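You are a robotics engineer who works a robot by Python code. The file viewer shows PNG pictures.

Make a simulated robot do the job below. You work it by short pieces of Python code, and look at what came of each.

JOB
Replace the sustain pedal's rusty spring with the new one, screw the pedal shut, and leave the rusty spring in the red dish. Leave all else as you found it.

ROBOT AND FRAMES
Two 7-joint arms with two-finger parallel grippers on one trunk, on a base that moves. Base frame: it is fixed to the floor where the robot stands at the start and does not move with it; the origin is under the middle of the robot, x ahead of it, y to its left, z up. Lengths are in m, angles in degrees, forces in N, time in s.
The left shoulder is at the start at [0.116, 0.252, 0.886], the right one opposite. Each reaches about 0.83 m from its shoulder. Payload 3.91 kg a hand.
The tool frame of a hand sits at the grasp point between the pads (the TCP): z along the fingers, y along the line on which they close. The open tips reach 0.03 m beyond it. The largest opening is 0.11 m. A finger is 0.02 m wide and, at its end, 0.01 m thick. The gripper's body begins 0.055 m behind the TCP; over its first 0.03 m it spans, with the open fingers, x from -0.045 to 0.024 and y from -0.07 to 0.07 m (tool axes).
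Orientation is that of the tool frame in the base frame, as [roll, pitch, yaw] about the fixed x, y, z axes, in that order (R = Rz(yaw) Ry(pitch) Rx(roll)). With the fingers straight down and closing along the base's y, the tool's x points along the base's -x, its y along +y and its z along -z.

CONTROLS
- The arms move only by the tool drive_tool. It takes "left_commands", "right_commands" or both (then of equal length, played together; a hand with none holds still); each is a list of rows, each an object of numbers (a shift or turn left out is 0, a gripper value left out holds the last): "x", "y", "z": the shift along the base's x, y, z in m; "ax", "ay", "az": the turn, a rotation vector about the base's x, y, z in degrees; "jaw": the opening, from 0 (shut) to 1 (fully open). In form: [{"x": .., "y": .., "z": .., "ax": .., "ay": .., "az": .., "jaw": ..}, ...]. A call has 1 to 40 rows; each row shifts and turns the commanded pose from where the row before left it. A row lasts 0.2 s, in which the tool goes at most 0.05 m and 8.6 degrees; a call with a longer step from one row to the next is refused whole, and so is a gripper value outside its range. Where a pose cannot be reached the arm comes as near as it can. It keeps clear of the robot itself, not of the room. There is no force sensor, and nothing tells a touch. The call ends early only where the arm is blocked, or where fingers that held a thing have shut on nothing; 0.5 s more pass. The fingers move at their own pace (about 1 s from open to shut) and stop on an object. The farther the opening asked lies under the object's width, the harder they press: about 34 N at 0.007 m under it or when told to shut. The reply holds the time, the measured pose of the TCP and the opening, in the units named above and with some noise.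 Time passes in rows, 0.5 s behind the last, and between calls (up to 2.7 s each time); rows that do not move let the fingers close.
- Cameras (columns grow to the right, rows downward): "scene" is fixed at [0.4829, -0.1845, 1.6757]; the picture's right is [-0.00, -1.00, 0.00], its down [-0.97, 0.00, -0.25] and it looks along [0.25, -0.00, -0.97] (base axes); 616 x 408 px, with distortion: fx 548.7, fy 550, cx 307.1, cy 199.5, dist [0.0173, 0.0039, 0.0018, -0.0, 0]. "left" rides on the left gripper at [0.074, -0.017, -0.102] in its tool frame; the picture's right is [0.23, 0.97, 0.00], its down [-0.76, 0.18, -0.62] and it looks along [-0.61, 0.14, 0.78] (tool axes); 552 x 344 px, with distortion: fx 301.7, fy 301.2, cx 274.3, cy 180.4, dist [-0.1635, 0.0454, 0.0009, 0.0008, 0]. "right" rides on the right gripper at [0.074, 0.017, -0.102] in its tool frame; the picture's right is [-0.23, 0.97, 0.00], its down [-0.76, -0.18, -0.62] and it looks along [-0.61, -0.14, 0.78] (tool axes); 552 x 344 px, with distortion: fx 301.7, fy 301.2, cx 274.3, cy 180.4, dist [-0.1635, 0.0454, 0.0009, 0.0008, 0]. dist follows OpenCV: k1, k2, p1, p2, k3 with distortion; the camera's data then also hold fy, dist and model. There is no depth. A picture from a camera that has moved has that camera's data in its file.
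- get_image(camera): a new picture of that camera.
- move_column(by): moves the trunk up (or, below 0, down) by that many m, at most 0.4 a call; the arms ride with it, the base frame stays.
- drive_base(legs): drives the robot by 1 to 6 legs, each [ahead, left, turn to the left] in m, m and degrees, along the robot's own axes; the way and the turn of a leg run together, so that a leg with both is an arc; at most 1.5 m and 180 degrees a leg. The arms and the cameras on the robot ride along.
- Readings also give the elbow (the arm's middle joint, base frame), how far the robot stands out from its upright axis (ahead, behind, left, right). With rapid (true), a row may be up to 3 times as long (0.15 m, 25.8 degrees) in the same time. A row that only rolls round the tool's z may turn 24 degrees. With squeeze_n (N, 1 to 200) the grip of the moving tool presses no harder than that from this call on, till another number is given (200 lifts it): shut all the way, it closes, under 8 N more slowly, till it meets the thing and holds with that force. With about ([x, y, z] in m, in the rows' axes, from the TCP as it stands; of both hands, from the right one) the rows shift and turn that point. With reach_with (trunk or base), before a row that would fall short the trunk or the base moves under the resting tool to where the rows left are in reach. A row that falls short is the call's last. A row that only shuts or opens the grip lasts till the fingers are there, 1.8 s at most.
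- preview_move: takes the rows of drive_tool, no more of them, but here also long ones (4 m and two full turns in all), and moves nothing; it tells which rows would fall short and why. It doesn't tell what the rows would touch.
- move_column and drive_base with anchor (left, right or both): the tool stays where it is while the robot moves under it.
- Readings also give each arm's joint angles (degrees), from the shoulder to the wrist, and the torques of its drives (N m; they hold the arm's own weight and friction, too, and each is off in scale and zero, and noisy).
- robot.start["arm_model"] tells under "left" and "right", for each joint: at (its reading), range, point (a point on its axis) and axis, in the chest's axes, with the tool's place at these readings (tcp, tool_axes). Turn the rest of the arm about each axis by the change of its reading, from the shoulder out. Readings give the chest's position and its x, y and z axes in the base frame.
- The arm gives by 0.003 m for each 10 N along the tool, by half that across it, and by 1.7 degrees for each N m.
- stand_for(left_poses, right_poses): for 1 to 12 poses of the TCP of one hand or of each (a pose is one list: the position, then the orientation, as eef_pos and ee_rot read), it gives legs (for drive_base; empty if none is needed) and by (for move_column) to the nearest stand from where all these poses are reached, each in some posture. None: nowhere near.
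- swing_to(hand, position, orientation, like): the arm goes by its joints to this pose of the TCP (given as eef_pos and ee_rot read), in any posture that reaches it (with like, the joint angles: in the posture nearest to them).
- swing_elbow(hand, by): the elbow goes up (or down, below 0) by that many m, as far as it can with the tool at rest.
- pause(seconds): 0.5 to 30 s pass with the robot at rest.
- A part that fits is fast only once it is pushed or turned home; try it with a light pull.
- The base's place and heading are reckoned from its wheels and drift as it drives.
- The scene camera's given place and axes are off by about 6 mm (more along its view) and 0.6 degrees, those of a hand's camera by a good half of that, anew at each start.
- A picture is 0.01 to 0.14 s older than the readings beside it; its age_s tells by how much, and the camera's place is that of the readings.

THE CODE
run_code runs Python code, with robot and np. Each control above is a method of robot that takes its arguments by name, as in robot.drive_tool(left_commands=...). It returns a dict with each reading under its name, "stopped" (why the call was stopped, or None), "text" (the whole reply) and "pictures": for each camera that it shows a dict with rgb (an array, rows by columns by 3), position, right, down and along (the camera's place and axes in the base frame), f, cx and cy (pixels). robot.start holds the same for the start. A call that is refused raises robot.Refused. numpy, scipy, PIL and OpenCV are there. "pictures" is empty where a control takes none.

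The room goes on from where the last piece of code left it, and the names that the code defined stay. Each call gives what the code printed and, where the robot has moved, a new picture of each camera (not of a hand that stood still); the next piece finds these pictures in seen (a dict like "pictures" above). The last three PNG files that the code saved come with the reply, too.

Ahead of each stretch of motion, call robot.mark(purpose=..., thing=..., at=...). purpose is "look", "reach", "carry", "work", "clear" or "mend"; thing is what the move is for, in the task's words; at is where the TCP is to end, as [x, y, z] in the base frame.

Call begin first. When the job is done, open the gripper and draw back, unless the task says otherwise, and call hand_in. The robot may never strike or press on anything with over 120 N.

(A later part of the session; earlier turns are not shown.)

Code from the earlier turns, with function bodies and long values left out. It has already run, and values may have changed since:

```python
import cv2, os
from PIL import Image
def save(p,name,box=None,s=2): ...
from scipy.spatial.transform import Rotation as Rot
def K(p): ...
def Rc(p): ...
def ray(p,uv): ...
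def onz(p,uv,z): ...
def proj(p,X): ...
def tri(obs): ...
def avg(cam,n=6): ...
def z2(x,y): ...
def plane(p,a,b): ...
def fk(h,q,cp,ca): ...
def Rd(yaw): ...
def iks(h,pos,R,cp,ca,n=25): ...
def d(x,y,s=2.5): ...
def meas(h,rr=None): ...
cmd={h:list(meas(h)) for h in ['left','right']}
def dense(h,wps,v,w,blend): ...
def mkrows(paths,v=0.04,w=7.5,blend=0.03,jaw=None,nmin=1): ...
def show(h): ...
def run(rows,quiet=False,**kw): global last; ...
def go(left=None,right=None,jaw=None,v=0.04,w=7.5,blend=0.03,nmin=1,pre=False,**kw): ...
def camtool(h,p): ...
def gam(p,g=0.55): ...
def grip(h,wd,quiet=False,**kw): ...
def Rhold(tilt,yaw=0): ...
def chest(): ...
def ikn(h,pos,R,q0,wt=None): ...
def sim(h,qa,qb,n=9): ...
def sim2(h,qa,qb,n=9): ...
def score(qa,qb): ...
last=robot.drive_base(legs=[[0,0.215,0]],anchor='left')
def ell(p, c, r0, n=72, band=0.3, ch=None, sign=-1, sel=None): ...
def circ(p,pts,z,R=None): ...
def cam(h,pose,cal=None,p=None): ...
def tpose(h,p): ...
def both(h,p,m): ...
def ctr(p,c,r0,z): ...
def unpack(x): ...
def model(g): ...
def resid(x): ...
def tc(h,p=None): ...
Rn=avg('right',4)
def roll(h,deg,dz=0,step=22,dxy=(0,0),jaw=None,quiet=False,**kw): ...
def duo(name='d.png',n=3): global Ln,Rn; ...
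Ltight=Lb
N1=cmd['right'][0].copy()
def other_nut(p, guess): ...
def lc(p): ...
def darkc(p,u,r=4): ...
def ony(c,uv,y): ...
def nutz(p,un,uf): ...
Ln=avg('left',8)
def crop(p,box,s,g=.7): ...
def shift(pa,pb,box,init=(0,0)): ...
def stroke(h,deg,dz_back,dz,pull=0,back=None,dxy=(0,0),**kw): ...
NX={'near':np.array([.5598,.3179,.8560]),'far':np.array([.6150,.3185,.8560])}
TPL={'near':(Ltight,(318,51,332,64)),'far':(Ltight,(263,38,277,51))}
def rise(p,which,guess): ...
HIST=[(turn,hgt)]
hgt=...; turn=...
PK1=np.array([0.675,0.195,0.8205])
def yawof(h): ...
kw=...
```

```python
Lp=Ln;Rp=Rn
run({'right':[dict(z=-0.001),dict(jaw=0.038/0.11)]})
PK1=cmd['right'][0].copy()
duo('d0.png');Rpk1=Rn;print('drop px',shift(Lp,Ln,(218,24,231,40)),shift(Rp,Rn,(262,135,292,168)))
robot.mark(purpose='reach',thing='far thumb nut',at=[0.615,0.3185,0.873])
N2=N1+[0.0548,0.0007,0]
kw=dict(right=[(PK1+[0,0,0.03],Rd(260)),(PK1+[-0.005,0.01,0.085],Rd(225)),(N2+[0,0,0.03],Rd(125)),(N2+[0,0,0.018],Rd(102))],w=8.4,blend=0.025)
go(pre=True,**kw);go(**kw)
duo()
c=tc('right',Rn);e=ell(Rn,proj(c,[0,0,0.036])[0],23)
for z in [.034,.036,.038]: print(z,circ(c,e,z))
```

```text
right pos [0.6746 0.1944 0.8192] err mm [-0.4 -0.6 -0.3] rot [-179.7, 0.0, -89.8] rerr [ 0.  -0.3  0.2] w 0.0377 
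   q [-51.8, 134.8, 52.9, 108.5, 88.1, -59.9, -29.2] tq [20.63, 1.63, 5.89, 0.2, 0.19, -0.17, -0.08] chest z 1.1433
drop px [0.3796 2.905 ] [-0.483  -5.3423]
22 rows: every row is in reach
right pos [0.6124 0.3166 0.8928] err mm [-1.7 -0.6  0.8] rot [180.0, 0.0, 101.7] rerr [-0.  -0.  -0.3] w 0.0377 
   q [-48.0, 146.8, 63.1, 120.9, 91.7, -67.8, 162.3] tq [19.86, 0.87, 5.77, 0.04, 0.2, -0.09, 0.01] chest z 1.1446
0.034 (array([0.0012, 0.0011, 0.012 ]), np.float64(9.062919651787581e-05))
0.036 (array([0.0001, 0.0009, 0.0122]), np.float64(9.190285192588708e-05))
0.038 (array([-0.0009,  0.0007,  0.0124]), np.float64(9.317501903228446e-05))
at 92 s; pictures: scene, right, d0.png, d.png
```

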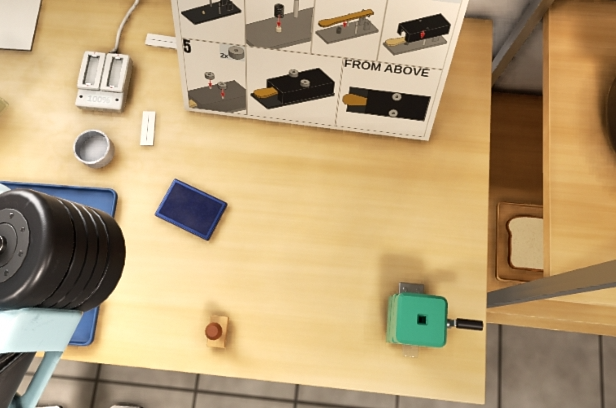

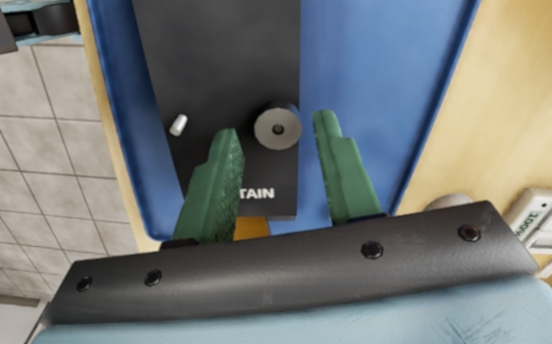

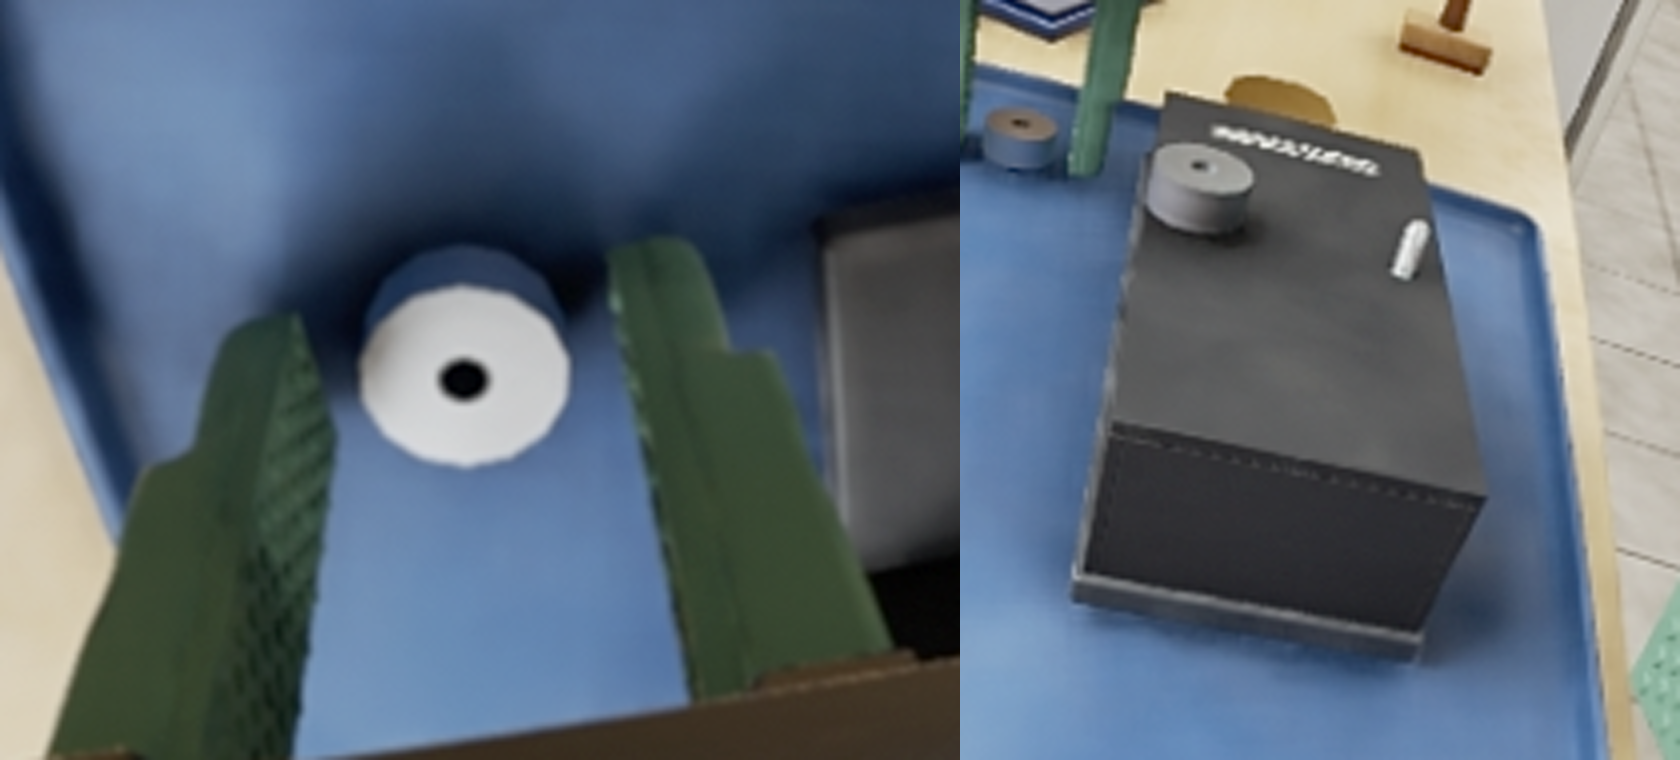

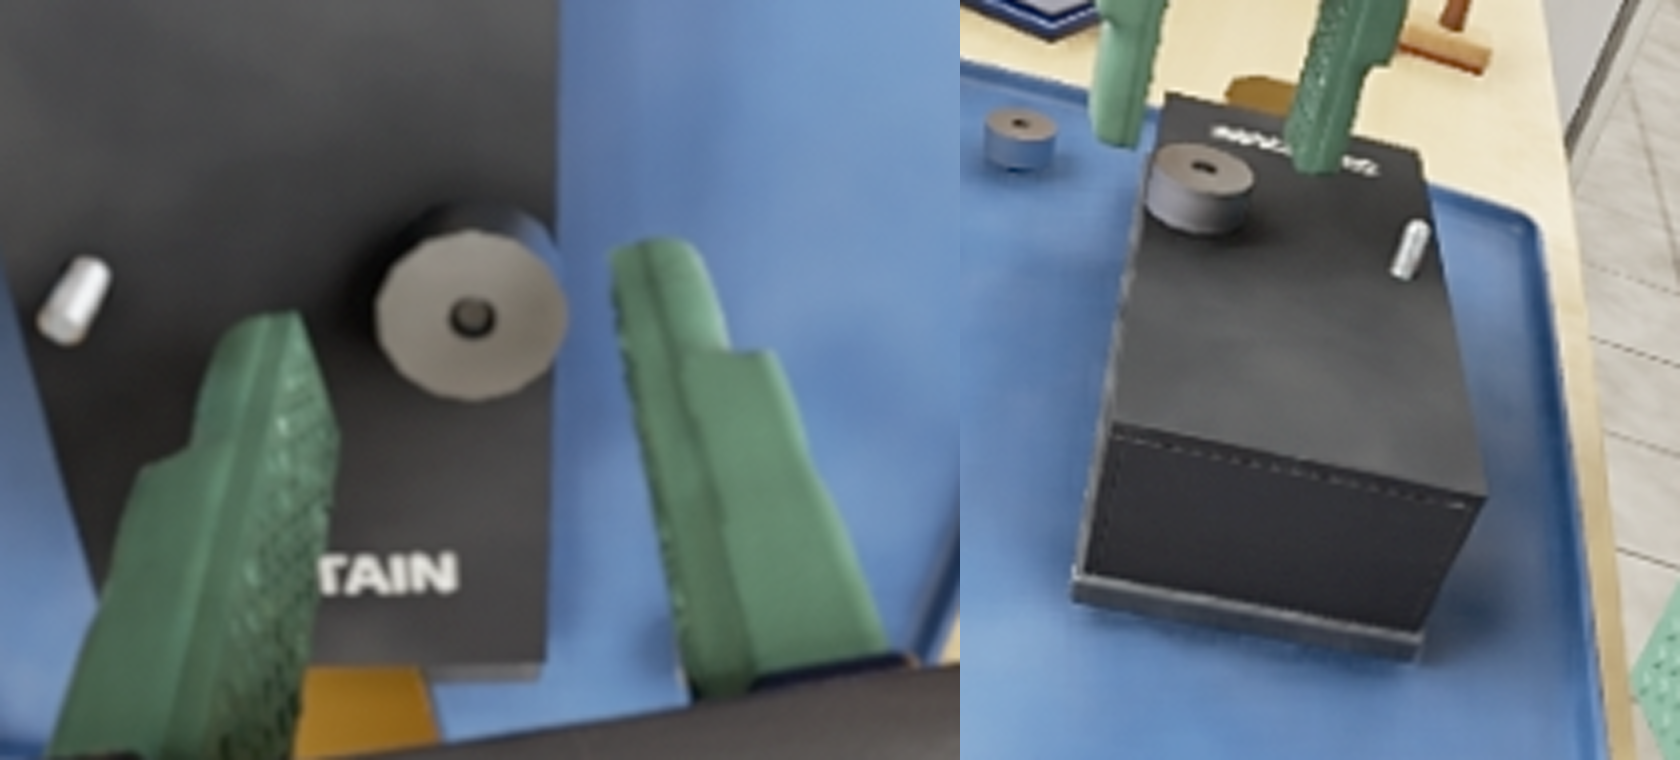

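```python
N2=N2+[0.0007,0,0]
go(right=[(N2,None)],v=0.008)
robot.mark(purpose='work',thing='far thumb nut (unscrew)',at=[0.615,0.3185,0.879])
grip('right',0);duo('d0.png',n=4);Lt2=Ln;Rt2=Rn
roll('right',330,dz=0.0009,step=23.6)
duo(n=4);hgt=.0009;turn=330;print(rise(Ln,'far',hgt)*1000)
for k in range(4):
    stroke('right',330,N2[2]+hgt-0.0003-cmd['right'][0][2],0.0009,pull=0.0015 if k==3 else 0,quiet=True);turn+=330;hgt+=.0009
    duo(n=4);x=rise(Ln,'far',hgt)
    print(turn,x*1000,(meas('right')[0]-cmd['right'][0])*1000,last['right_gripper_width'],last['right_joint torques'])
    if last['stopped']: break
```

```text
right pos [0.6162 0.3172 0.8742] err mm [1.4 0.  0.2] rot [-179.8, 0.0, 101.9] rerr [-0.04  0.2  -0.1 ] w 0.0377 
   q [-51.4, 146.9, 63.2, 120.0, 88.6, -67.7, 162.6] tq [19.77, 0.41, 6.13, 0.41, 0.06, -0.04, 0.02] chest z 1.1457
right pos [0.6164 0.3173 0.8741] err mm [1.6 0.1 0.1] rot [-179.9, 0.0, 101.9] rerr [-0.02  0.1  -0.1 ] w 0.0235 
   q [-51.4, 146.9, 63.2, 120.0, 88.5, -67.6, 162.6] tq [19.76, -0.01, 6.08, 0.54, 0.24, -0.15, 0.01] chest z 1.1457
right pos [0.6141 0.3165 0.8749] err mm [-0.7 -0.7 -0. ] rot [-180.0, 0.2, 72.1] rerr [-0.19  0.06  0.1 ] w 0.0221 
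   q [-51.2, 147.1, 62.9, 120.0, 88.8, -67.5, -167.6] tq [21.94, 0.22, 6.92, 0.11, 0.35, -0.16, -0.09] chest z 1.145
[-0.9885  0.      0.9188]
660 [-1.0408  0.      1.9484] [ 0.2248 -1.2799  1.7   ] 0.0237 [19.69, 0.49, 5.88, 0.79, 0.33, -0.06, -0.14]
990 [-1.6452 -0.      2.7903] [ 0.0248 -0.2799  1.2   ] 0.0235 [20.56, 0.64, 6.61, 1.07, 0.59, -0.15, -0.07]
1320 [-1.4769  0.      3.8407] [-0.9752 -0.7799  2.6   ] 0.0224 [20.5, 0.17, 6.0, 0.38, 0.29, -0.1, -0.05]
1650 [-1.0775  0.      5.8871] [-0.3752 -0.2799  3.6   ] 0.0234 [19.32, 0.39, 6.66, 0.2, 0.24, -0.25, -0.12]
at 127 s; pictures: scene, right, d0.png, d.png
```

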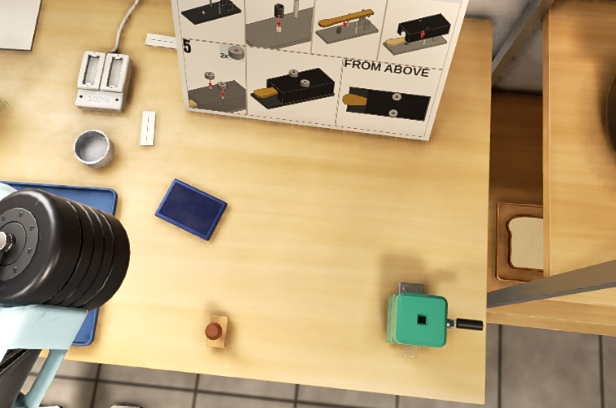

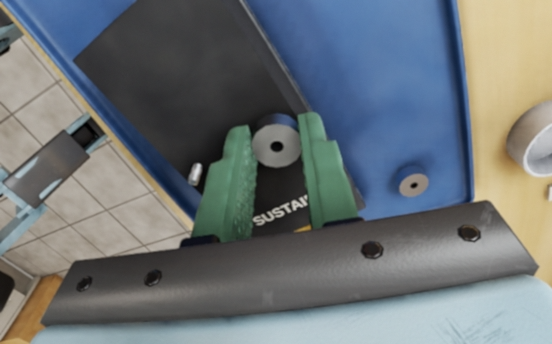

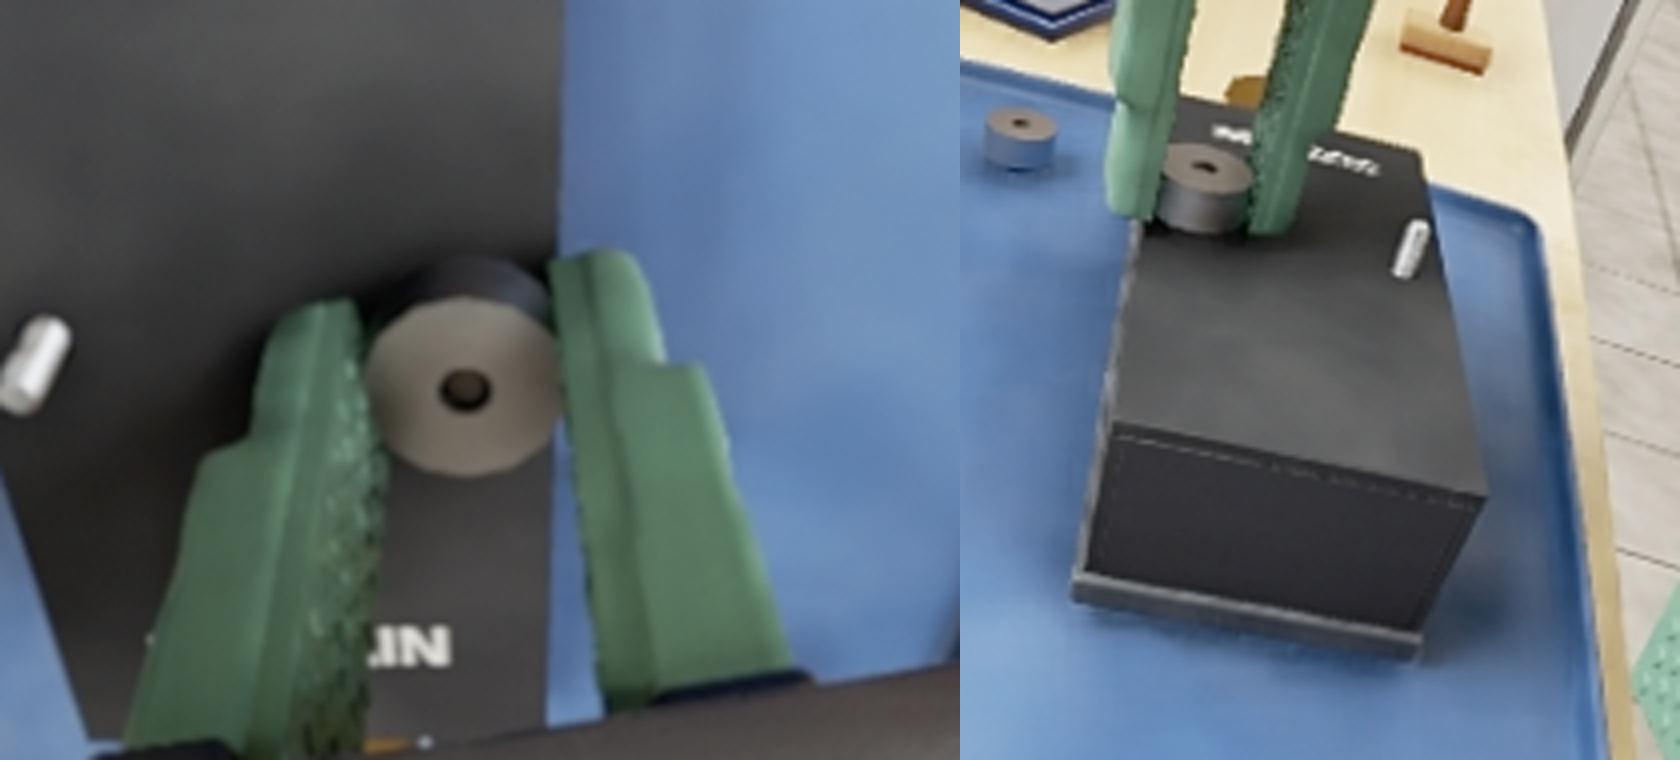

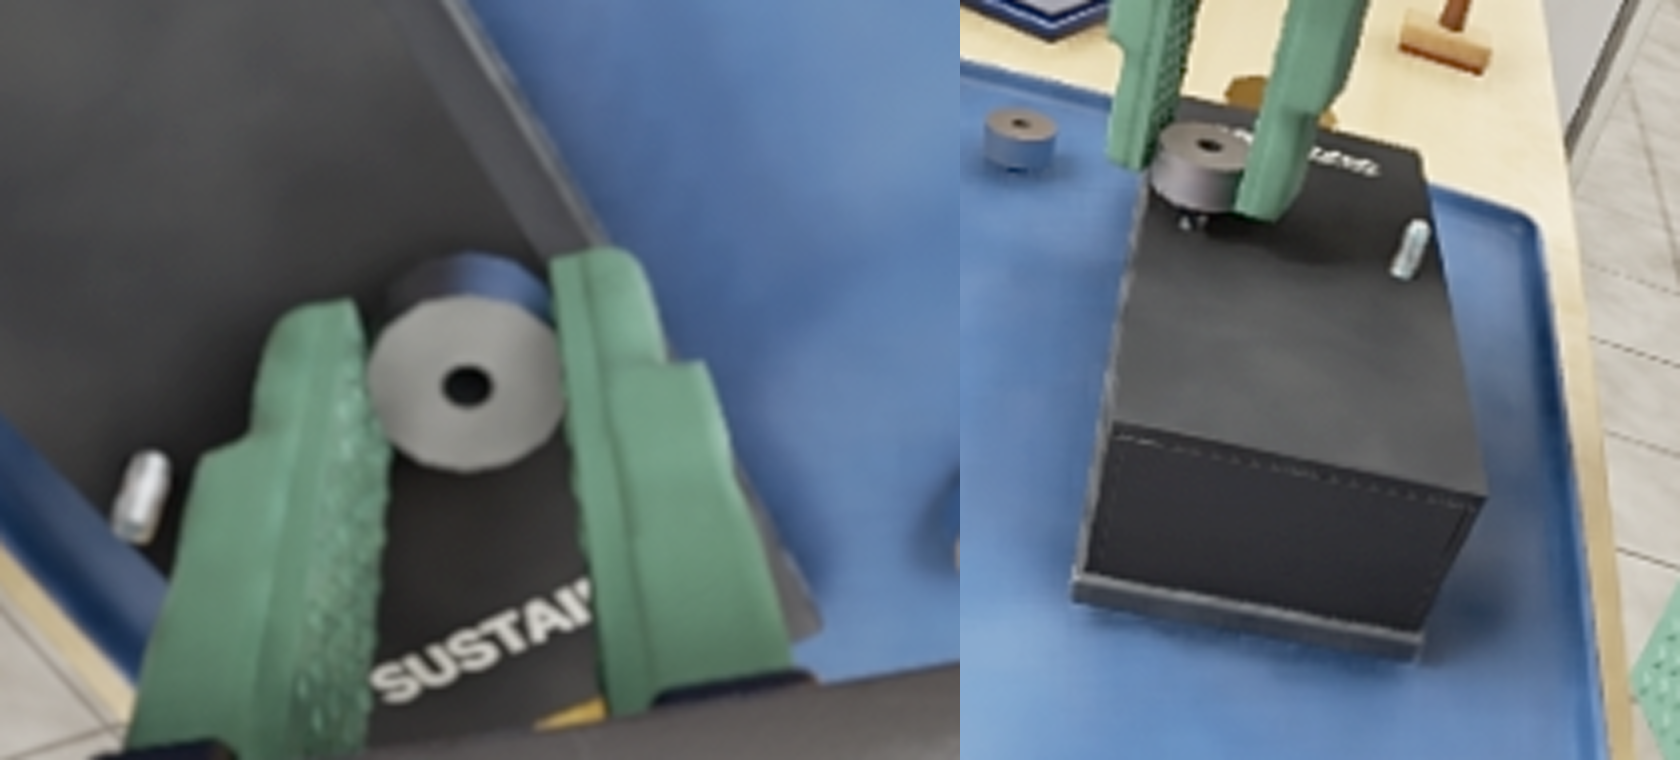

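```python
NUT2=dict(cmd=cmd['right'][0].copy(),meas=meas('right'),hgt=.0059,img=Rn,limg=Ln)
robot.mark(purpose='carry',thing='far thumb nut',at=[0.678,0.245,0.818])
go(right=[(cmd['right'][0]+[0,0,0.018],None)],v=0.007)
duo('d0.png',n=4);Lup2=Ln;Rup2=Rn;x=rise(Ln,'far',.024);print(x,'cover',shift(Lt2,Ln,(235,100,345,165)))
PK2=np.array([0.678,0.245,0.8175])
if x[2]>.02 and np.abs(shift(Lt2,Ln,(235,100,345,165))).max()<1:
    kw=dict(right=[(PK2+[-0.005,0.005,0.085],Rd(350)),(PK2+[0,0,0.008],Rd(270)),(PK2,None,0.005)],w=8.4,blend=0.02)
    go(pre=True,**kw);go(**kw);duo()
```

```text
right pos [0.6138 0.3163 0.9015] err mm [-1.  -0.9  3.8] rot [-179.7, 0.2, 71.9] rerr [-0.1   0.35 -0.1 ] w 0.0234 
   q [-48.4, 145.9, 65.8, 121.0, 92.6, -70.4, -168.4] tq [19.63, -0.16, 6.54, -0.08, 0.21, -0.1, -0.09] chest z 1.1423
[-0.0021  0.      0.0241] cover [-0.0013  0.0648]
24 rows: every row is in reach
right pos [0.6782 0.2456 0.8203] err mm [0.2 0.6 2.8] rot [-179.8, -0.1, -90.2] rerr [-0.1 -0.2 -0.2] w 0.0234 
   q [-55.0, 141.5, 57.3, 107.0, 87.8, -61.8, -22.9] tq [21.41, 0.6, 6.31, 0.17, 0.14, -0.12, -0.13] chest z 1.1432
at 134 s; pictures: scene, right, d0.png, d.png
```

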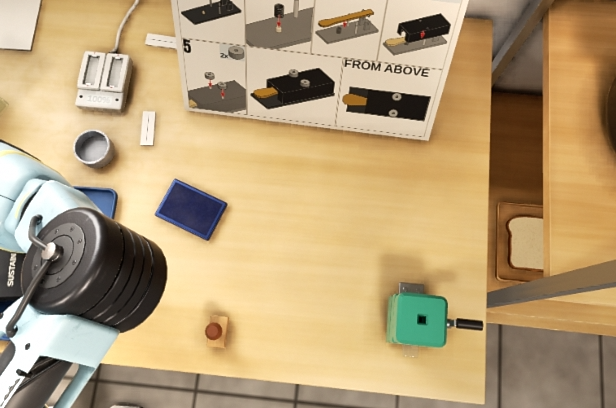

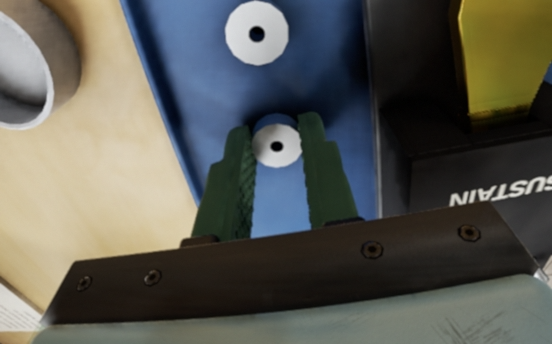

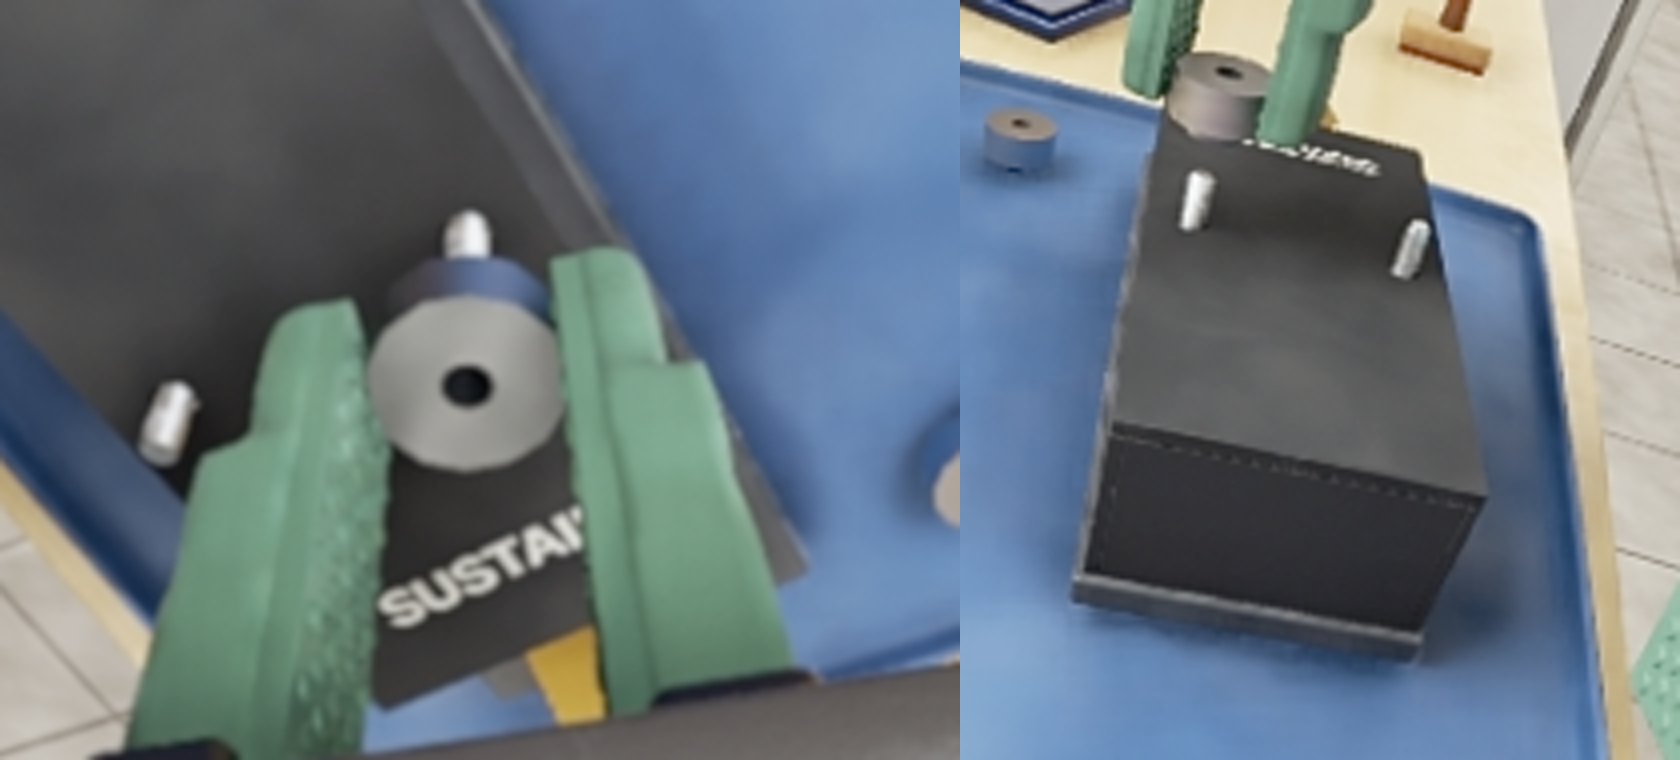

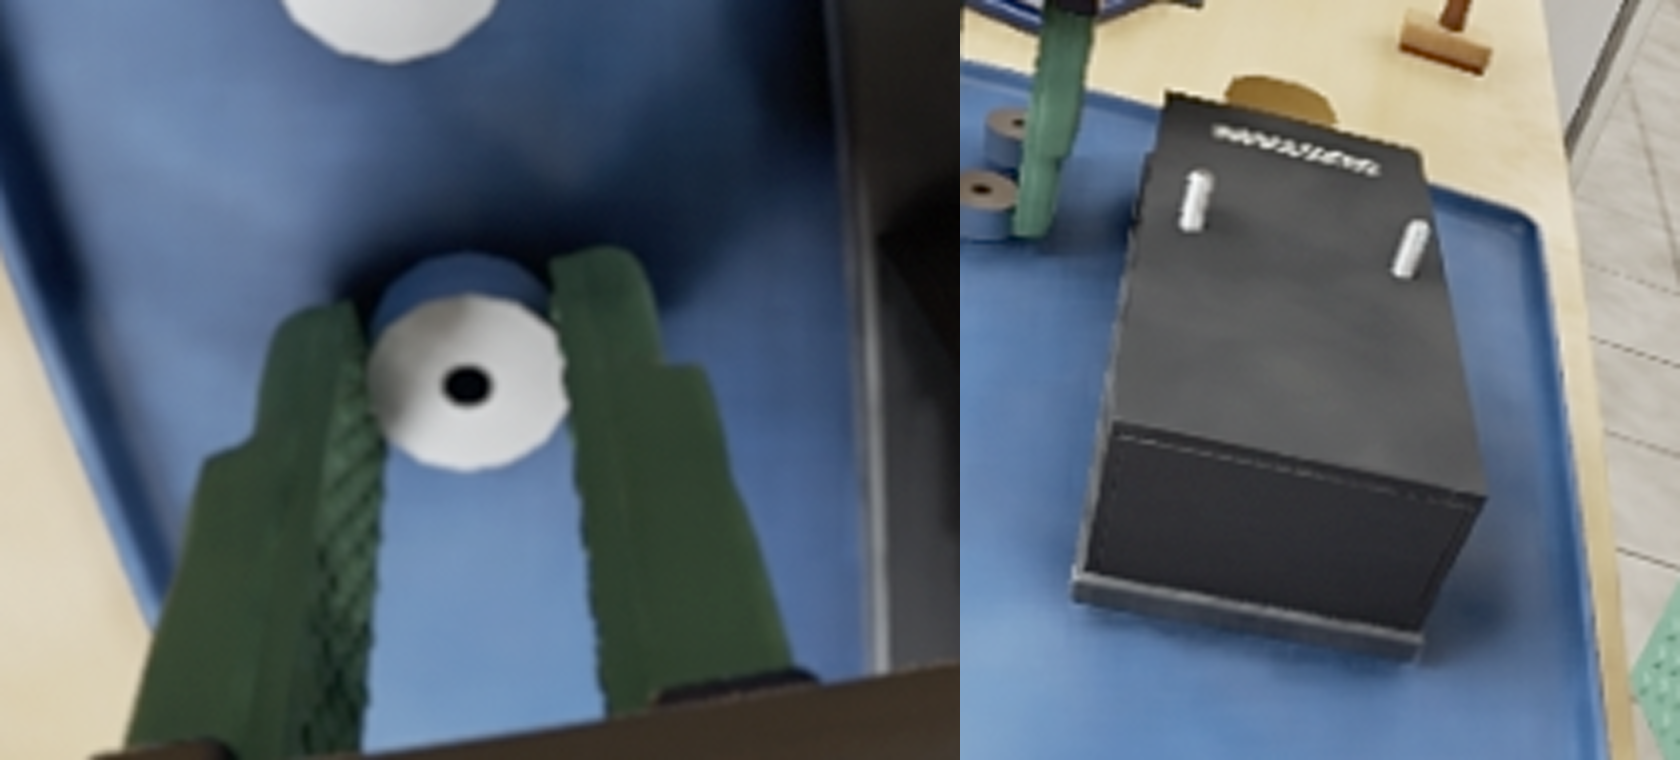

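```python
def nut3d(p,u,r0,Rk=0.0122,sel=None,h='right'):
    c=tc(h,p);u=np.array(u,float)
    for it in range(2):
        e=ell(p,u,r0,band=0.22,sel=sel);x=circ(c,e,0.02)[0];u=proj(c,[x[0],x[1],.02])[0]
    o=c['position'];X=np.array([x[0],x[1],.02]);return o+(X-o)*Rk/x[2],u
print(nut3d(Rn,(257,33),32),nut3d(Rpk1,(276,144),24.5),nut3d(Rn,(276.5,146),24,sel=lambda a:30<a<140 or 215<a<315))
Lp=Ln;Rp=Rn
run({'right':[dict(z=-0.0015),dict(jaw=0.038/0.11)]})
PK2=cmd['right'][0].copy()
duo();Rpk2=Rn;print('drop px',shift(Lp,Ln,(208,42,222,58)),shift(Rp,Rn,(262,135,292,165)))
print(nut3d(Rn,(257,33),32),nut3d(Rn,(276,144),24.5))
```

```text
(array([0.0512, 0.0036, 0.0211]), array([256.4052,  33.8502])) (array([0.0011, 0.    , 0.0197]), array([275.6655, 144.6687])) (array([-0.0008,  0.    ,  0.0214]), array([276.6292, 146.2224]))
right pos [0.6775 0.2465 0.8206] err mm [-0.5  1.5  4.6] rot [-179.8, -0.1, -90.2] rerr [-0.1 -0.2 -0.2] w 0.0377 
   q [-55.9, 141.2, 58.4, 106.9, 87.2, -62.5, -23.0] tq [20.98, 0.35, 6.72, 0.38, 0.1, -0.16, -0.06] chest z 1.1432
drop px [-0.0904  0.0713] [0.0093 1.8287]
(array([0.0511, 0.0037, 0.0198]), array([256.4006,  34.6738])) (array([-0.0007, -0.    ,  0.0197]), array([276.4092, 147.7548]))
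at 134 s; pictures: scene, right, d.png
```

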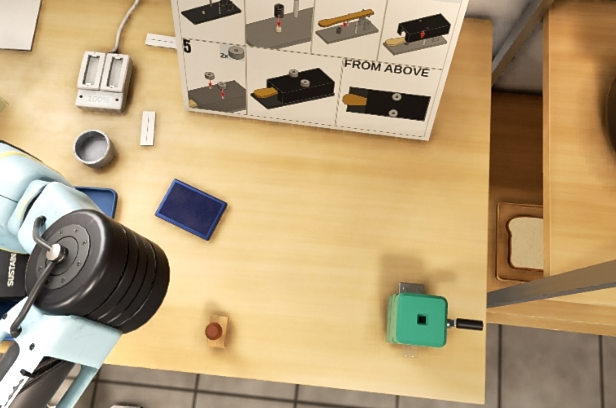

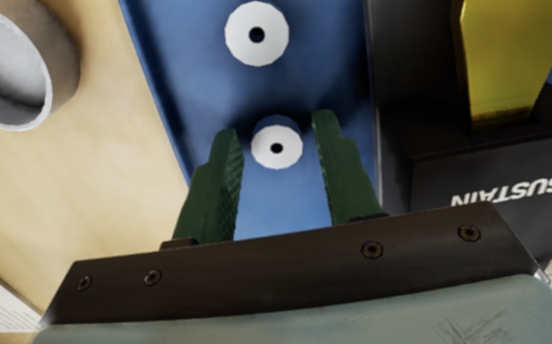

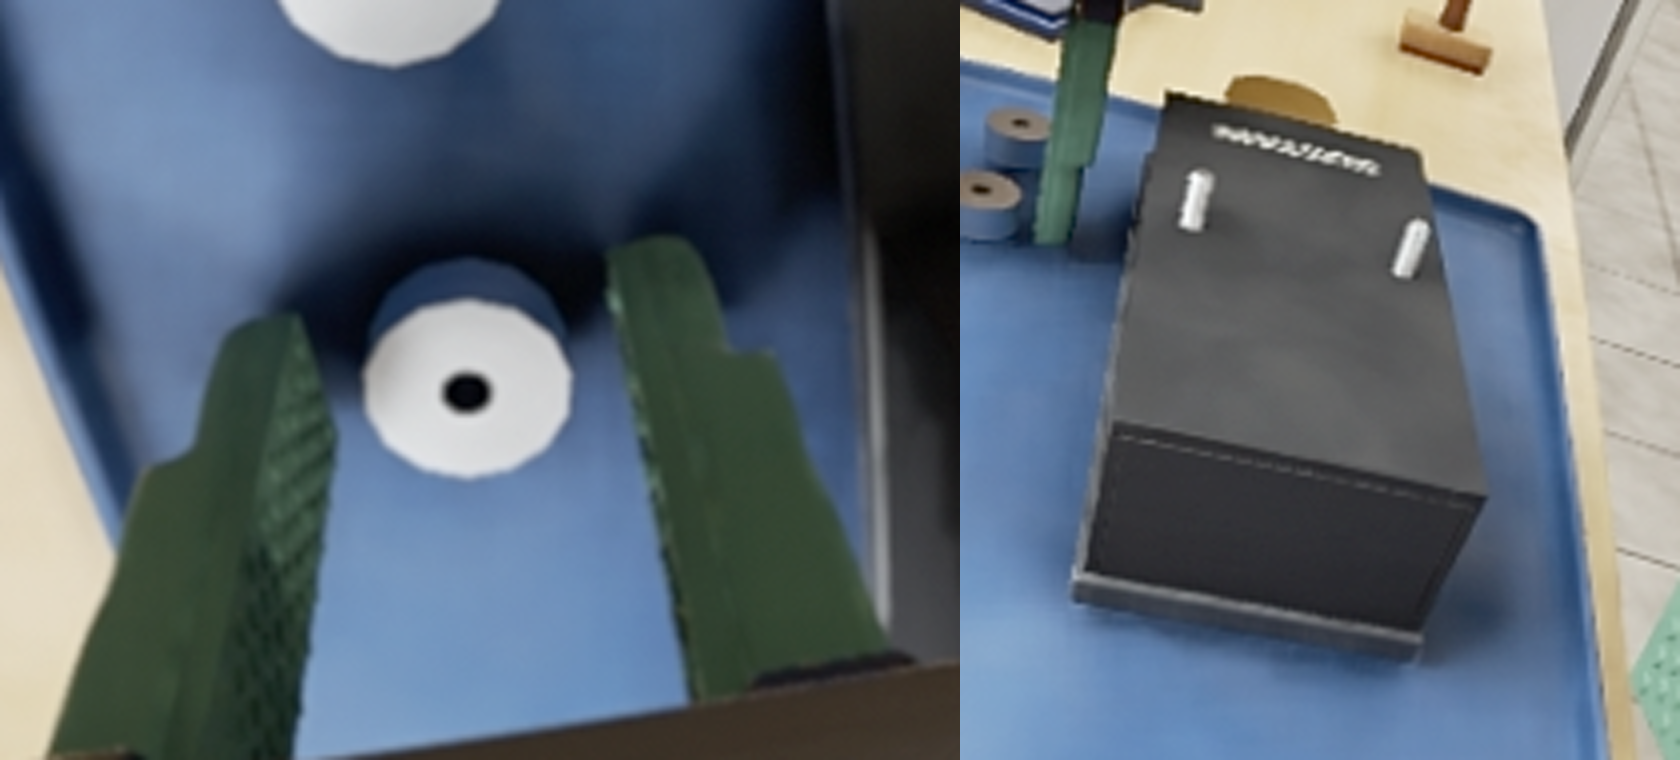

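```python
cmd['right'][0]=cmd['right'][0]+[-0.0003,0.0005,0.0037]
PK2=cmd['right'][0].copy()
robot.mark(purpose='reach',thing='pedal cover',at=[0.587,0.318,0.835])
kw=dict(right=[(PK2+[0,0,0.03],None),(PK2+[-0.01,0.01,0.085],None),([0.587,0.318,0.905],Rd(270.8)),([0.587,0.318,0.885],None,0.02)],blend=0.02)
rows=mkrows({'right':kw['right']},blend=0.02,v=0.03)
for i,r_ in enumerate(rows['right']):
    if i>=3: r_['jaw']=0.10/0.11
print(robot.preview_move(right_commands=rows['right']+[dict(z=-.05)])['text'])
run(rows)
Rn=avg('right',4);Rcv0=Rn;pcv0=both('right',Rn,meas('right'));save(gam(Rn,.7),'r.png',(120,0,440,250),s=4)
```

```text
every row is in reach
right pos [0.5878 0.3165 0.8855] err mm [ 0.8 -1.5  0.5] rot [-179.9, -0.2, -89.2] rerr [-0.2 -0.1  0. ] w 0.0994 
   q [-48.5, 146.6, 62.2, 126.0, 88.3, -67.3, -1.1] tq [18.86, -0.12, 6.18, 0.1, 0.19, -0.1, -0.22] chest z 1.1445
at 136 s; pictures: scene, right, r.png
```

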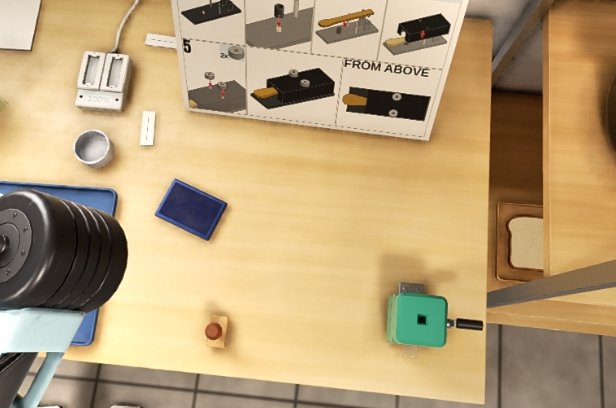

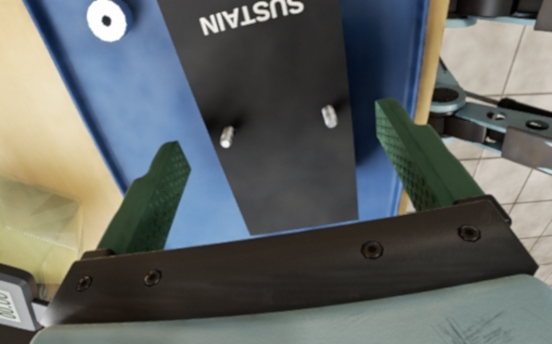

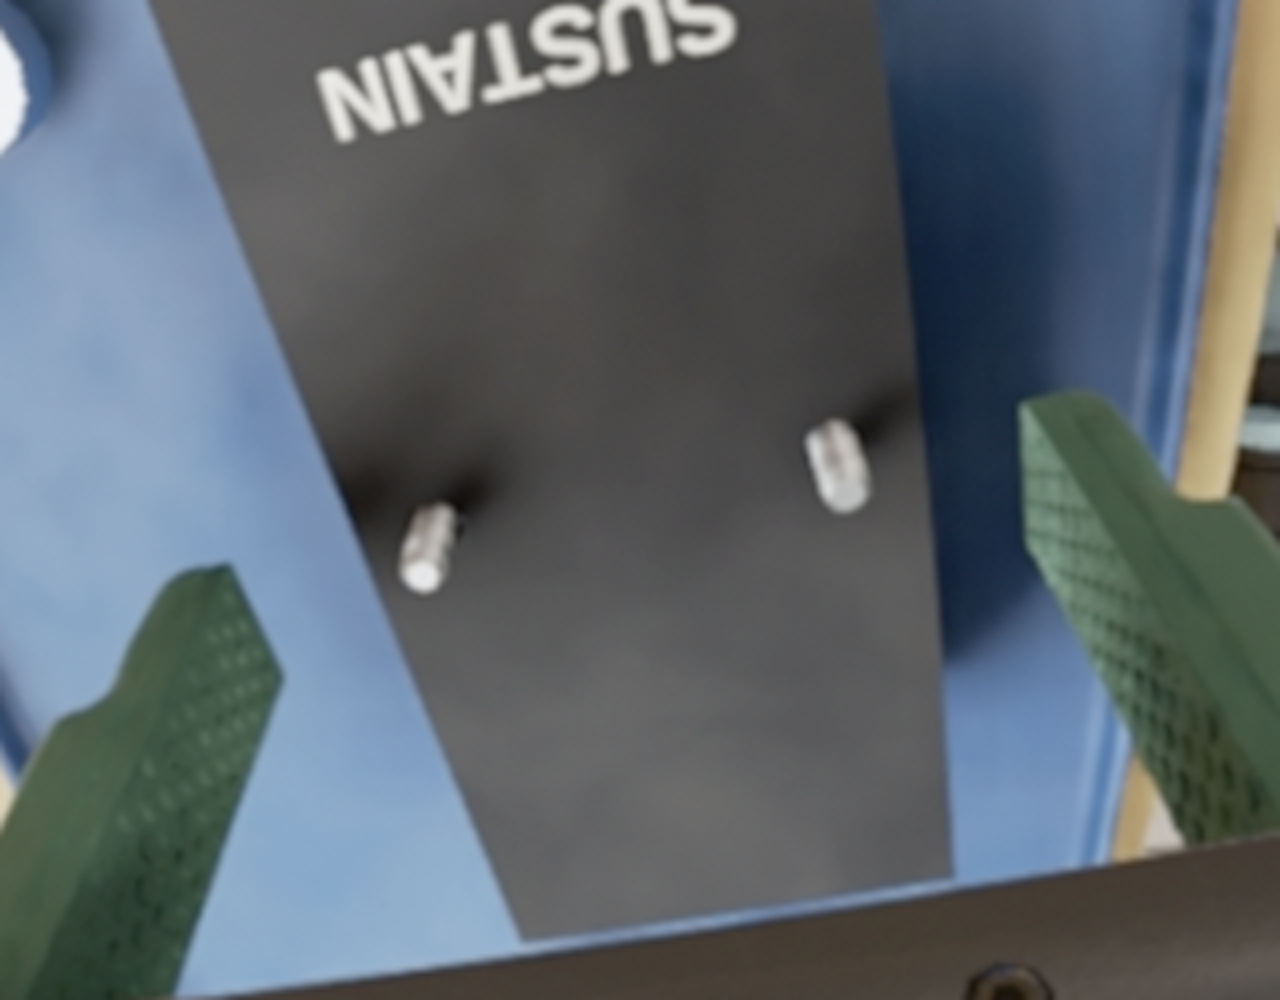

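```python
from scipy.ndimage import map_coordinates,gaussian_filter1d
def cz(box,s): return lambda x,y:(box[0]+(x+.5)/s-.5,box[1]+(y+.5)/s-.5)
def edge(p,a,b,n=30,half=4):
    a,b=np.array(a,float),np.array(b,float);t=(b-a)/np.linalg.norm(b-a);nn=np.array([-t[1],t[0]]);out=[];im=p['rgb'].astype(float)
    for f in np.linspace(.04,.96,n):
        ss=np.arange(-half,half,.1);Q=a+(b-a)*f+ss[:,None]*nn
        v=sum(gaussian_filter1d(map_coordinates(im[...,k],[Q[:,1],Q[:,0]],order=1,mode='nearest'),6,order=1)**2 for k in range(3));out.append(Q[v.argmax()])
    return np.array(out)
def sides(p,e1,e2,z,h='right'):
    c=tc(h,p);o=[]
    for e in [e1,e2]:
        W=np.array([onz(c,u,z) for u in e]);o.append(np.polyfit(W[:,0],W[:,1],1))
    return 'z %.4f slopes deg %.2f %.2f  y0 %.4f %.4f mid %.4f width %.4f'%(z,np.degrees(o[0][0]),np.degrees(o[1][0]),o[0][1],o[1][1],(o[0][1]+o[1][1])/2,abs(o[0][1]-o[1][1]))
Z=cz((120,0),4)
e1=edge(Rn,Z(152,2),Z(522,940));e2=edge(Rn,Z(880,2),Z(954,876))
c=tc('right',Rn)
for z in [.043,.045,.047]:
    print(sides(Rn,e1,e2,z));print('   studs',onz(c,Z(424,573),z-.014),onz(c,Z(846,492),z-.014),'rear',onz(c,Z(522,940),z),onz(c,Z(954,876),z))
```

```text
z 0.0430 slopes deg -0.00 0.09  y0 -0.0376 0.0399 mid 0.0011 width 0.0775
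   studs [ 0.0022 -0.0256  0.029 ] [0.002  0.0277 0.029 ] rear [-0.0823 -0.0373  0.043 ] [-0.0833  0.0395  0.043 ]
z 0.0450 slopes deg -0.00 0.09  y0 -0.0384 0.0402 mid 0.0009 width 0.0786
   studs [ 0.0011 -0.0262  0.031 ] [0.0008 0.0279 0.031 ] rear [-0.0845 -0.0381  0.045 ] [-0.0854  0.0399  0.045 ]
z 0.0470 slopes deg -0.00 0.09  y0 -0.0391 0.0405 mid 0.0007 width 0.0797
   studs [ 0.     -0.0269  0.033 ] [-0.0003  0.0281  0.033 ] rear [-0.0866 -0.0388  0.047 ] [-0.0876  0.0402  0.047 ]
at 136 s; pictures: none, as the robot has not moved
```

```python
go(right=[([0.5863,0.3178,0.837],None)],v=0.02)
grip('right',0)
CV=dict(cmd=cmd['right'][0].copy(),R=cmd['right'][1].copy());Rn=avg('right',4);Ln=avg('left',4);CV['v']=[(0,both('right',Rn,meas('right')),Rn,Ln)]
robot.mark(purpose='carry',thing='pedal cover',at=[0.60,-0.14,0.822])
go(right=[(CV['cmd']+[0,0,0.006],None)],v=0.003)
Rn=avg('right',4);Ln=avg('left',4);CV['v'].append((.006,both('right',Rn,meas('right')),Rn,Ln))
def duo2(name='d.png',lbox=(170,0,420,190)):
    a=cv2.resize(gam(Rn,.65)[0:253,100:460],None,fx=3,fy=3,interpolation=cv2.INTER_CUBIC)
    b=crop(Ln,lbox,4)[:759]
    Image.fromarray(np.hstack([a,b])).save(name)
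duo2()
```

```text
right pos [0.5845 0.3175 0.8369] err mm [-1.8 -0.3 -0.1] rot [-179.9, -0.2, -89.2] rerr [-0.2 -0.1  0. ] w 0.0994 
   q [-57.4, 146.9, 62.1, 123.6, 79.7, -67.0, 0.3] tq [18.64, -0.39, 5.41, 1.21, 0.11, -0.07, -0.05] chest z 1.1459
right pos [0.5843 0.3173 0.8367] err mm [-2.  -0.5 -0.3] rot [-179.9, -0.2, -89.2] rerr [-0.2 -0.1  0. ] w 0.0796 
   q [-57.5, 146.9, 62.1, 123.6, 79.7, -67.0, 0.3] tq [19.18, -0.41, 6.05, 1.24, 0.18, -0.17, -0.1] chest z 1.1459
right pos [0.5859 0.3173 0.8427] err mm [-0.4 -0.5 -0.3] rot [-179.9, -0.2, -89.2] rerr [-0.2 -0.1  0. ] w 0.0796 
   q [-56.6, 146.8, 62.4, 124.0, 80.6, -67.3, 0.2] tq [20.0, -0.71, 6.09, 1.32, 0.18, -0.1, -0.06] chest z 1.1459
at 140 s; pictures: scene, right
```

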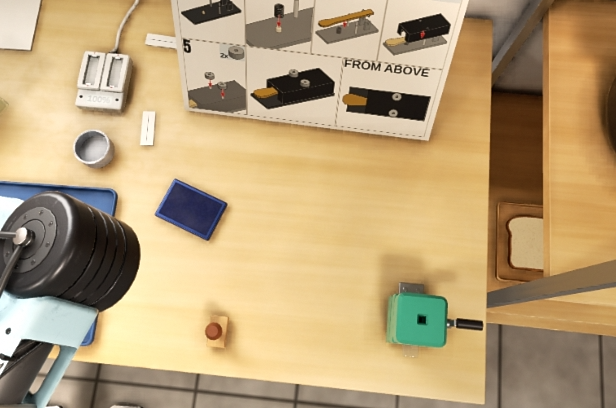

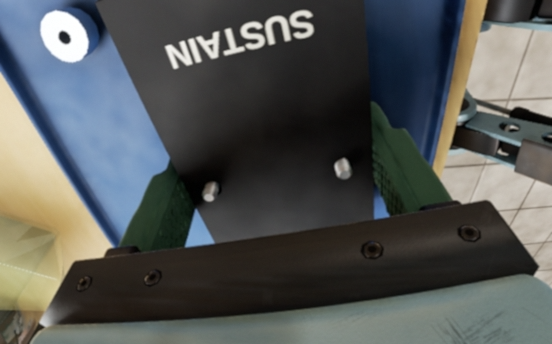

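```python
go(right=[(CV['cmd']+[0,0,0.018],None)],v=0.006)
Rn=avg('right',6);Ln=avg('left',6);CV['v'].append((.018,both('right',Rn,meas('right')),Rn,Ln));duo2('c1.png')
go(right=[(CV['cmd']+[0,0,0.075],None)],v=0.02)
Rn=avg('right',4);Ln=avg('left',4);CV['v'].append((.075,both('right',Rn,meas('right')),Rn,Ln));duo2('c2.png')
```

```text
right pos [0.587  0.3172 0.8561] err mm [ 0.7 -0.6  1.1] rot [-179.9, -0.2, -89.2] rerr [-0.2 -0.1  0. ] w 0.0796 
   q [-55.0, 146.3, 63.1, 124.8, 82.4, -68.0, -0.2] tq [19.36, 0.49, 6.33, 0.95, 0.3, -0.26, -0.1] chest z 1.1459
right pos [0.586  0.316  0.9139] err mm [-0.3 -1.8  1.9] rot [-179.9, -0.2, -89.2] rerr [-0.2 -0.1  0. ] w 0.0796 
   q [-48.3, 144.3, 67.6, 127.2, 91.3, -72.2, -2.2] tq [18.83, -0.01, 6.34, 0.04, 0.2, -0.16, -0.03] chest z 1.145
at 143 s; pictures: scene, right
```

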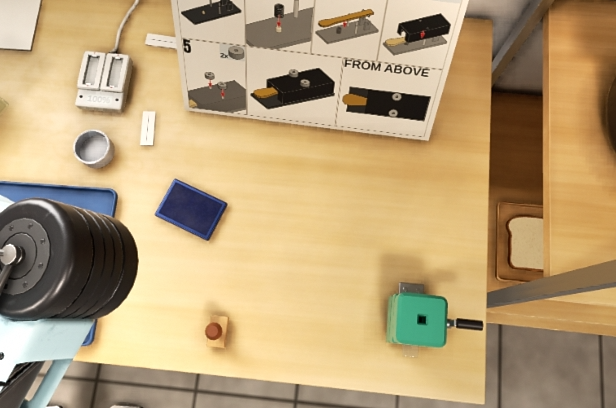

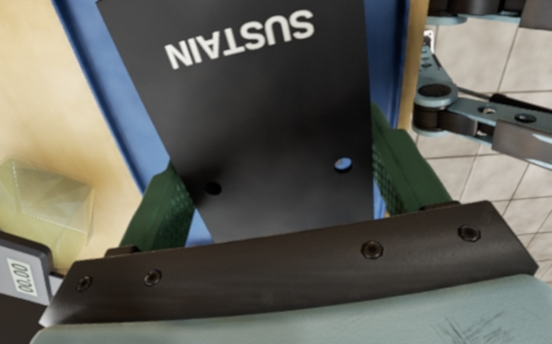

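```python
def duo2(name='d.png',lbox=(190,0,410,190),R_=None,L_=None):
    a=cv2.resize(gam(R_ or Rn,.65)[0:253,130:430],None,fx=3,fy=3,interpolation=cv2.INTER_CUBIC)
    b=crop(L_ or Ln,lbox,4)[:759]
    Image.fromarray(np.hstack([a,b])).save(name)
duo2('c1.png',R_=CV['v'][2][2],L_=CV['v'][2][3]);duo2('c2.png')
```

```text
at 143 s; pictures: c1.png, c2.png
```

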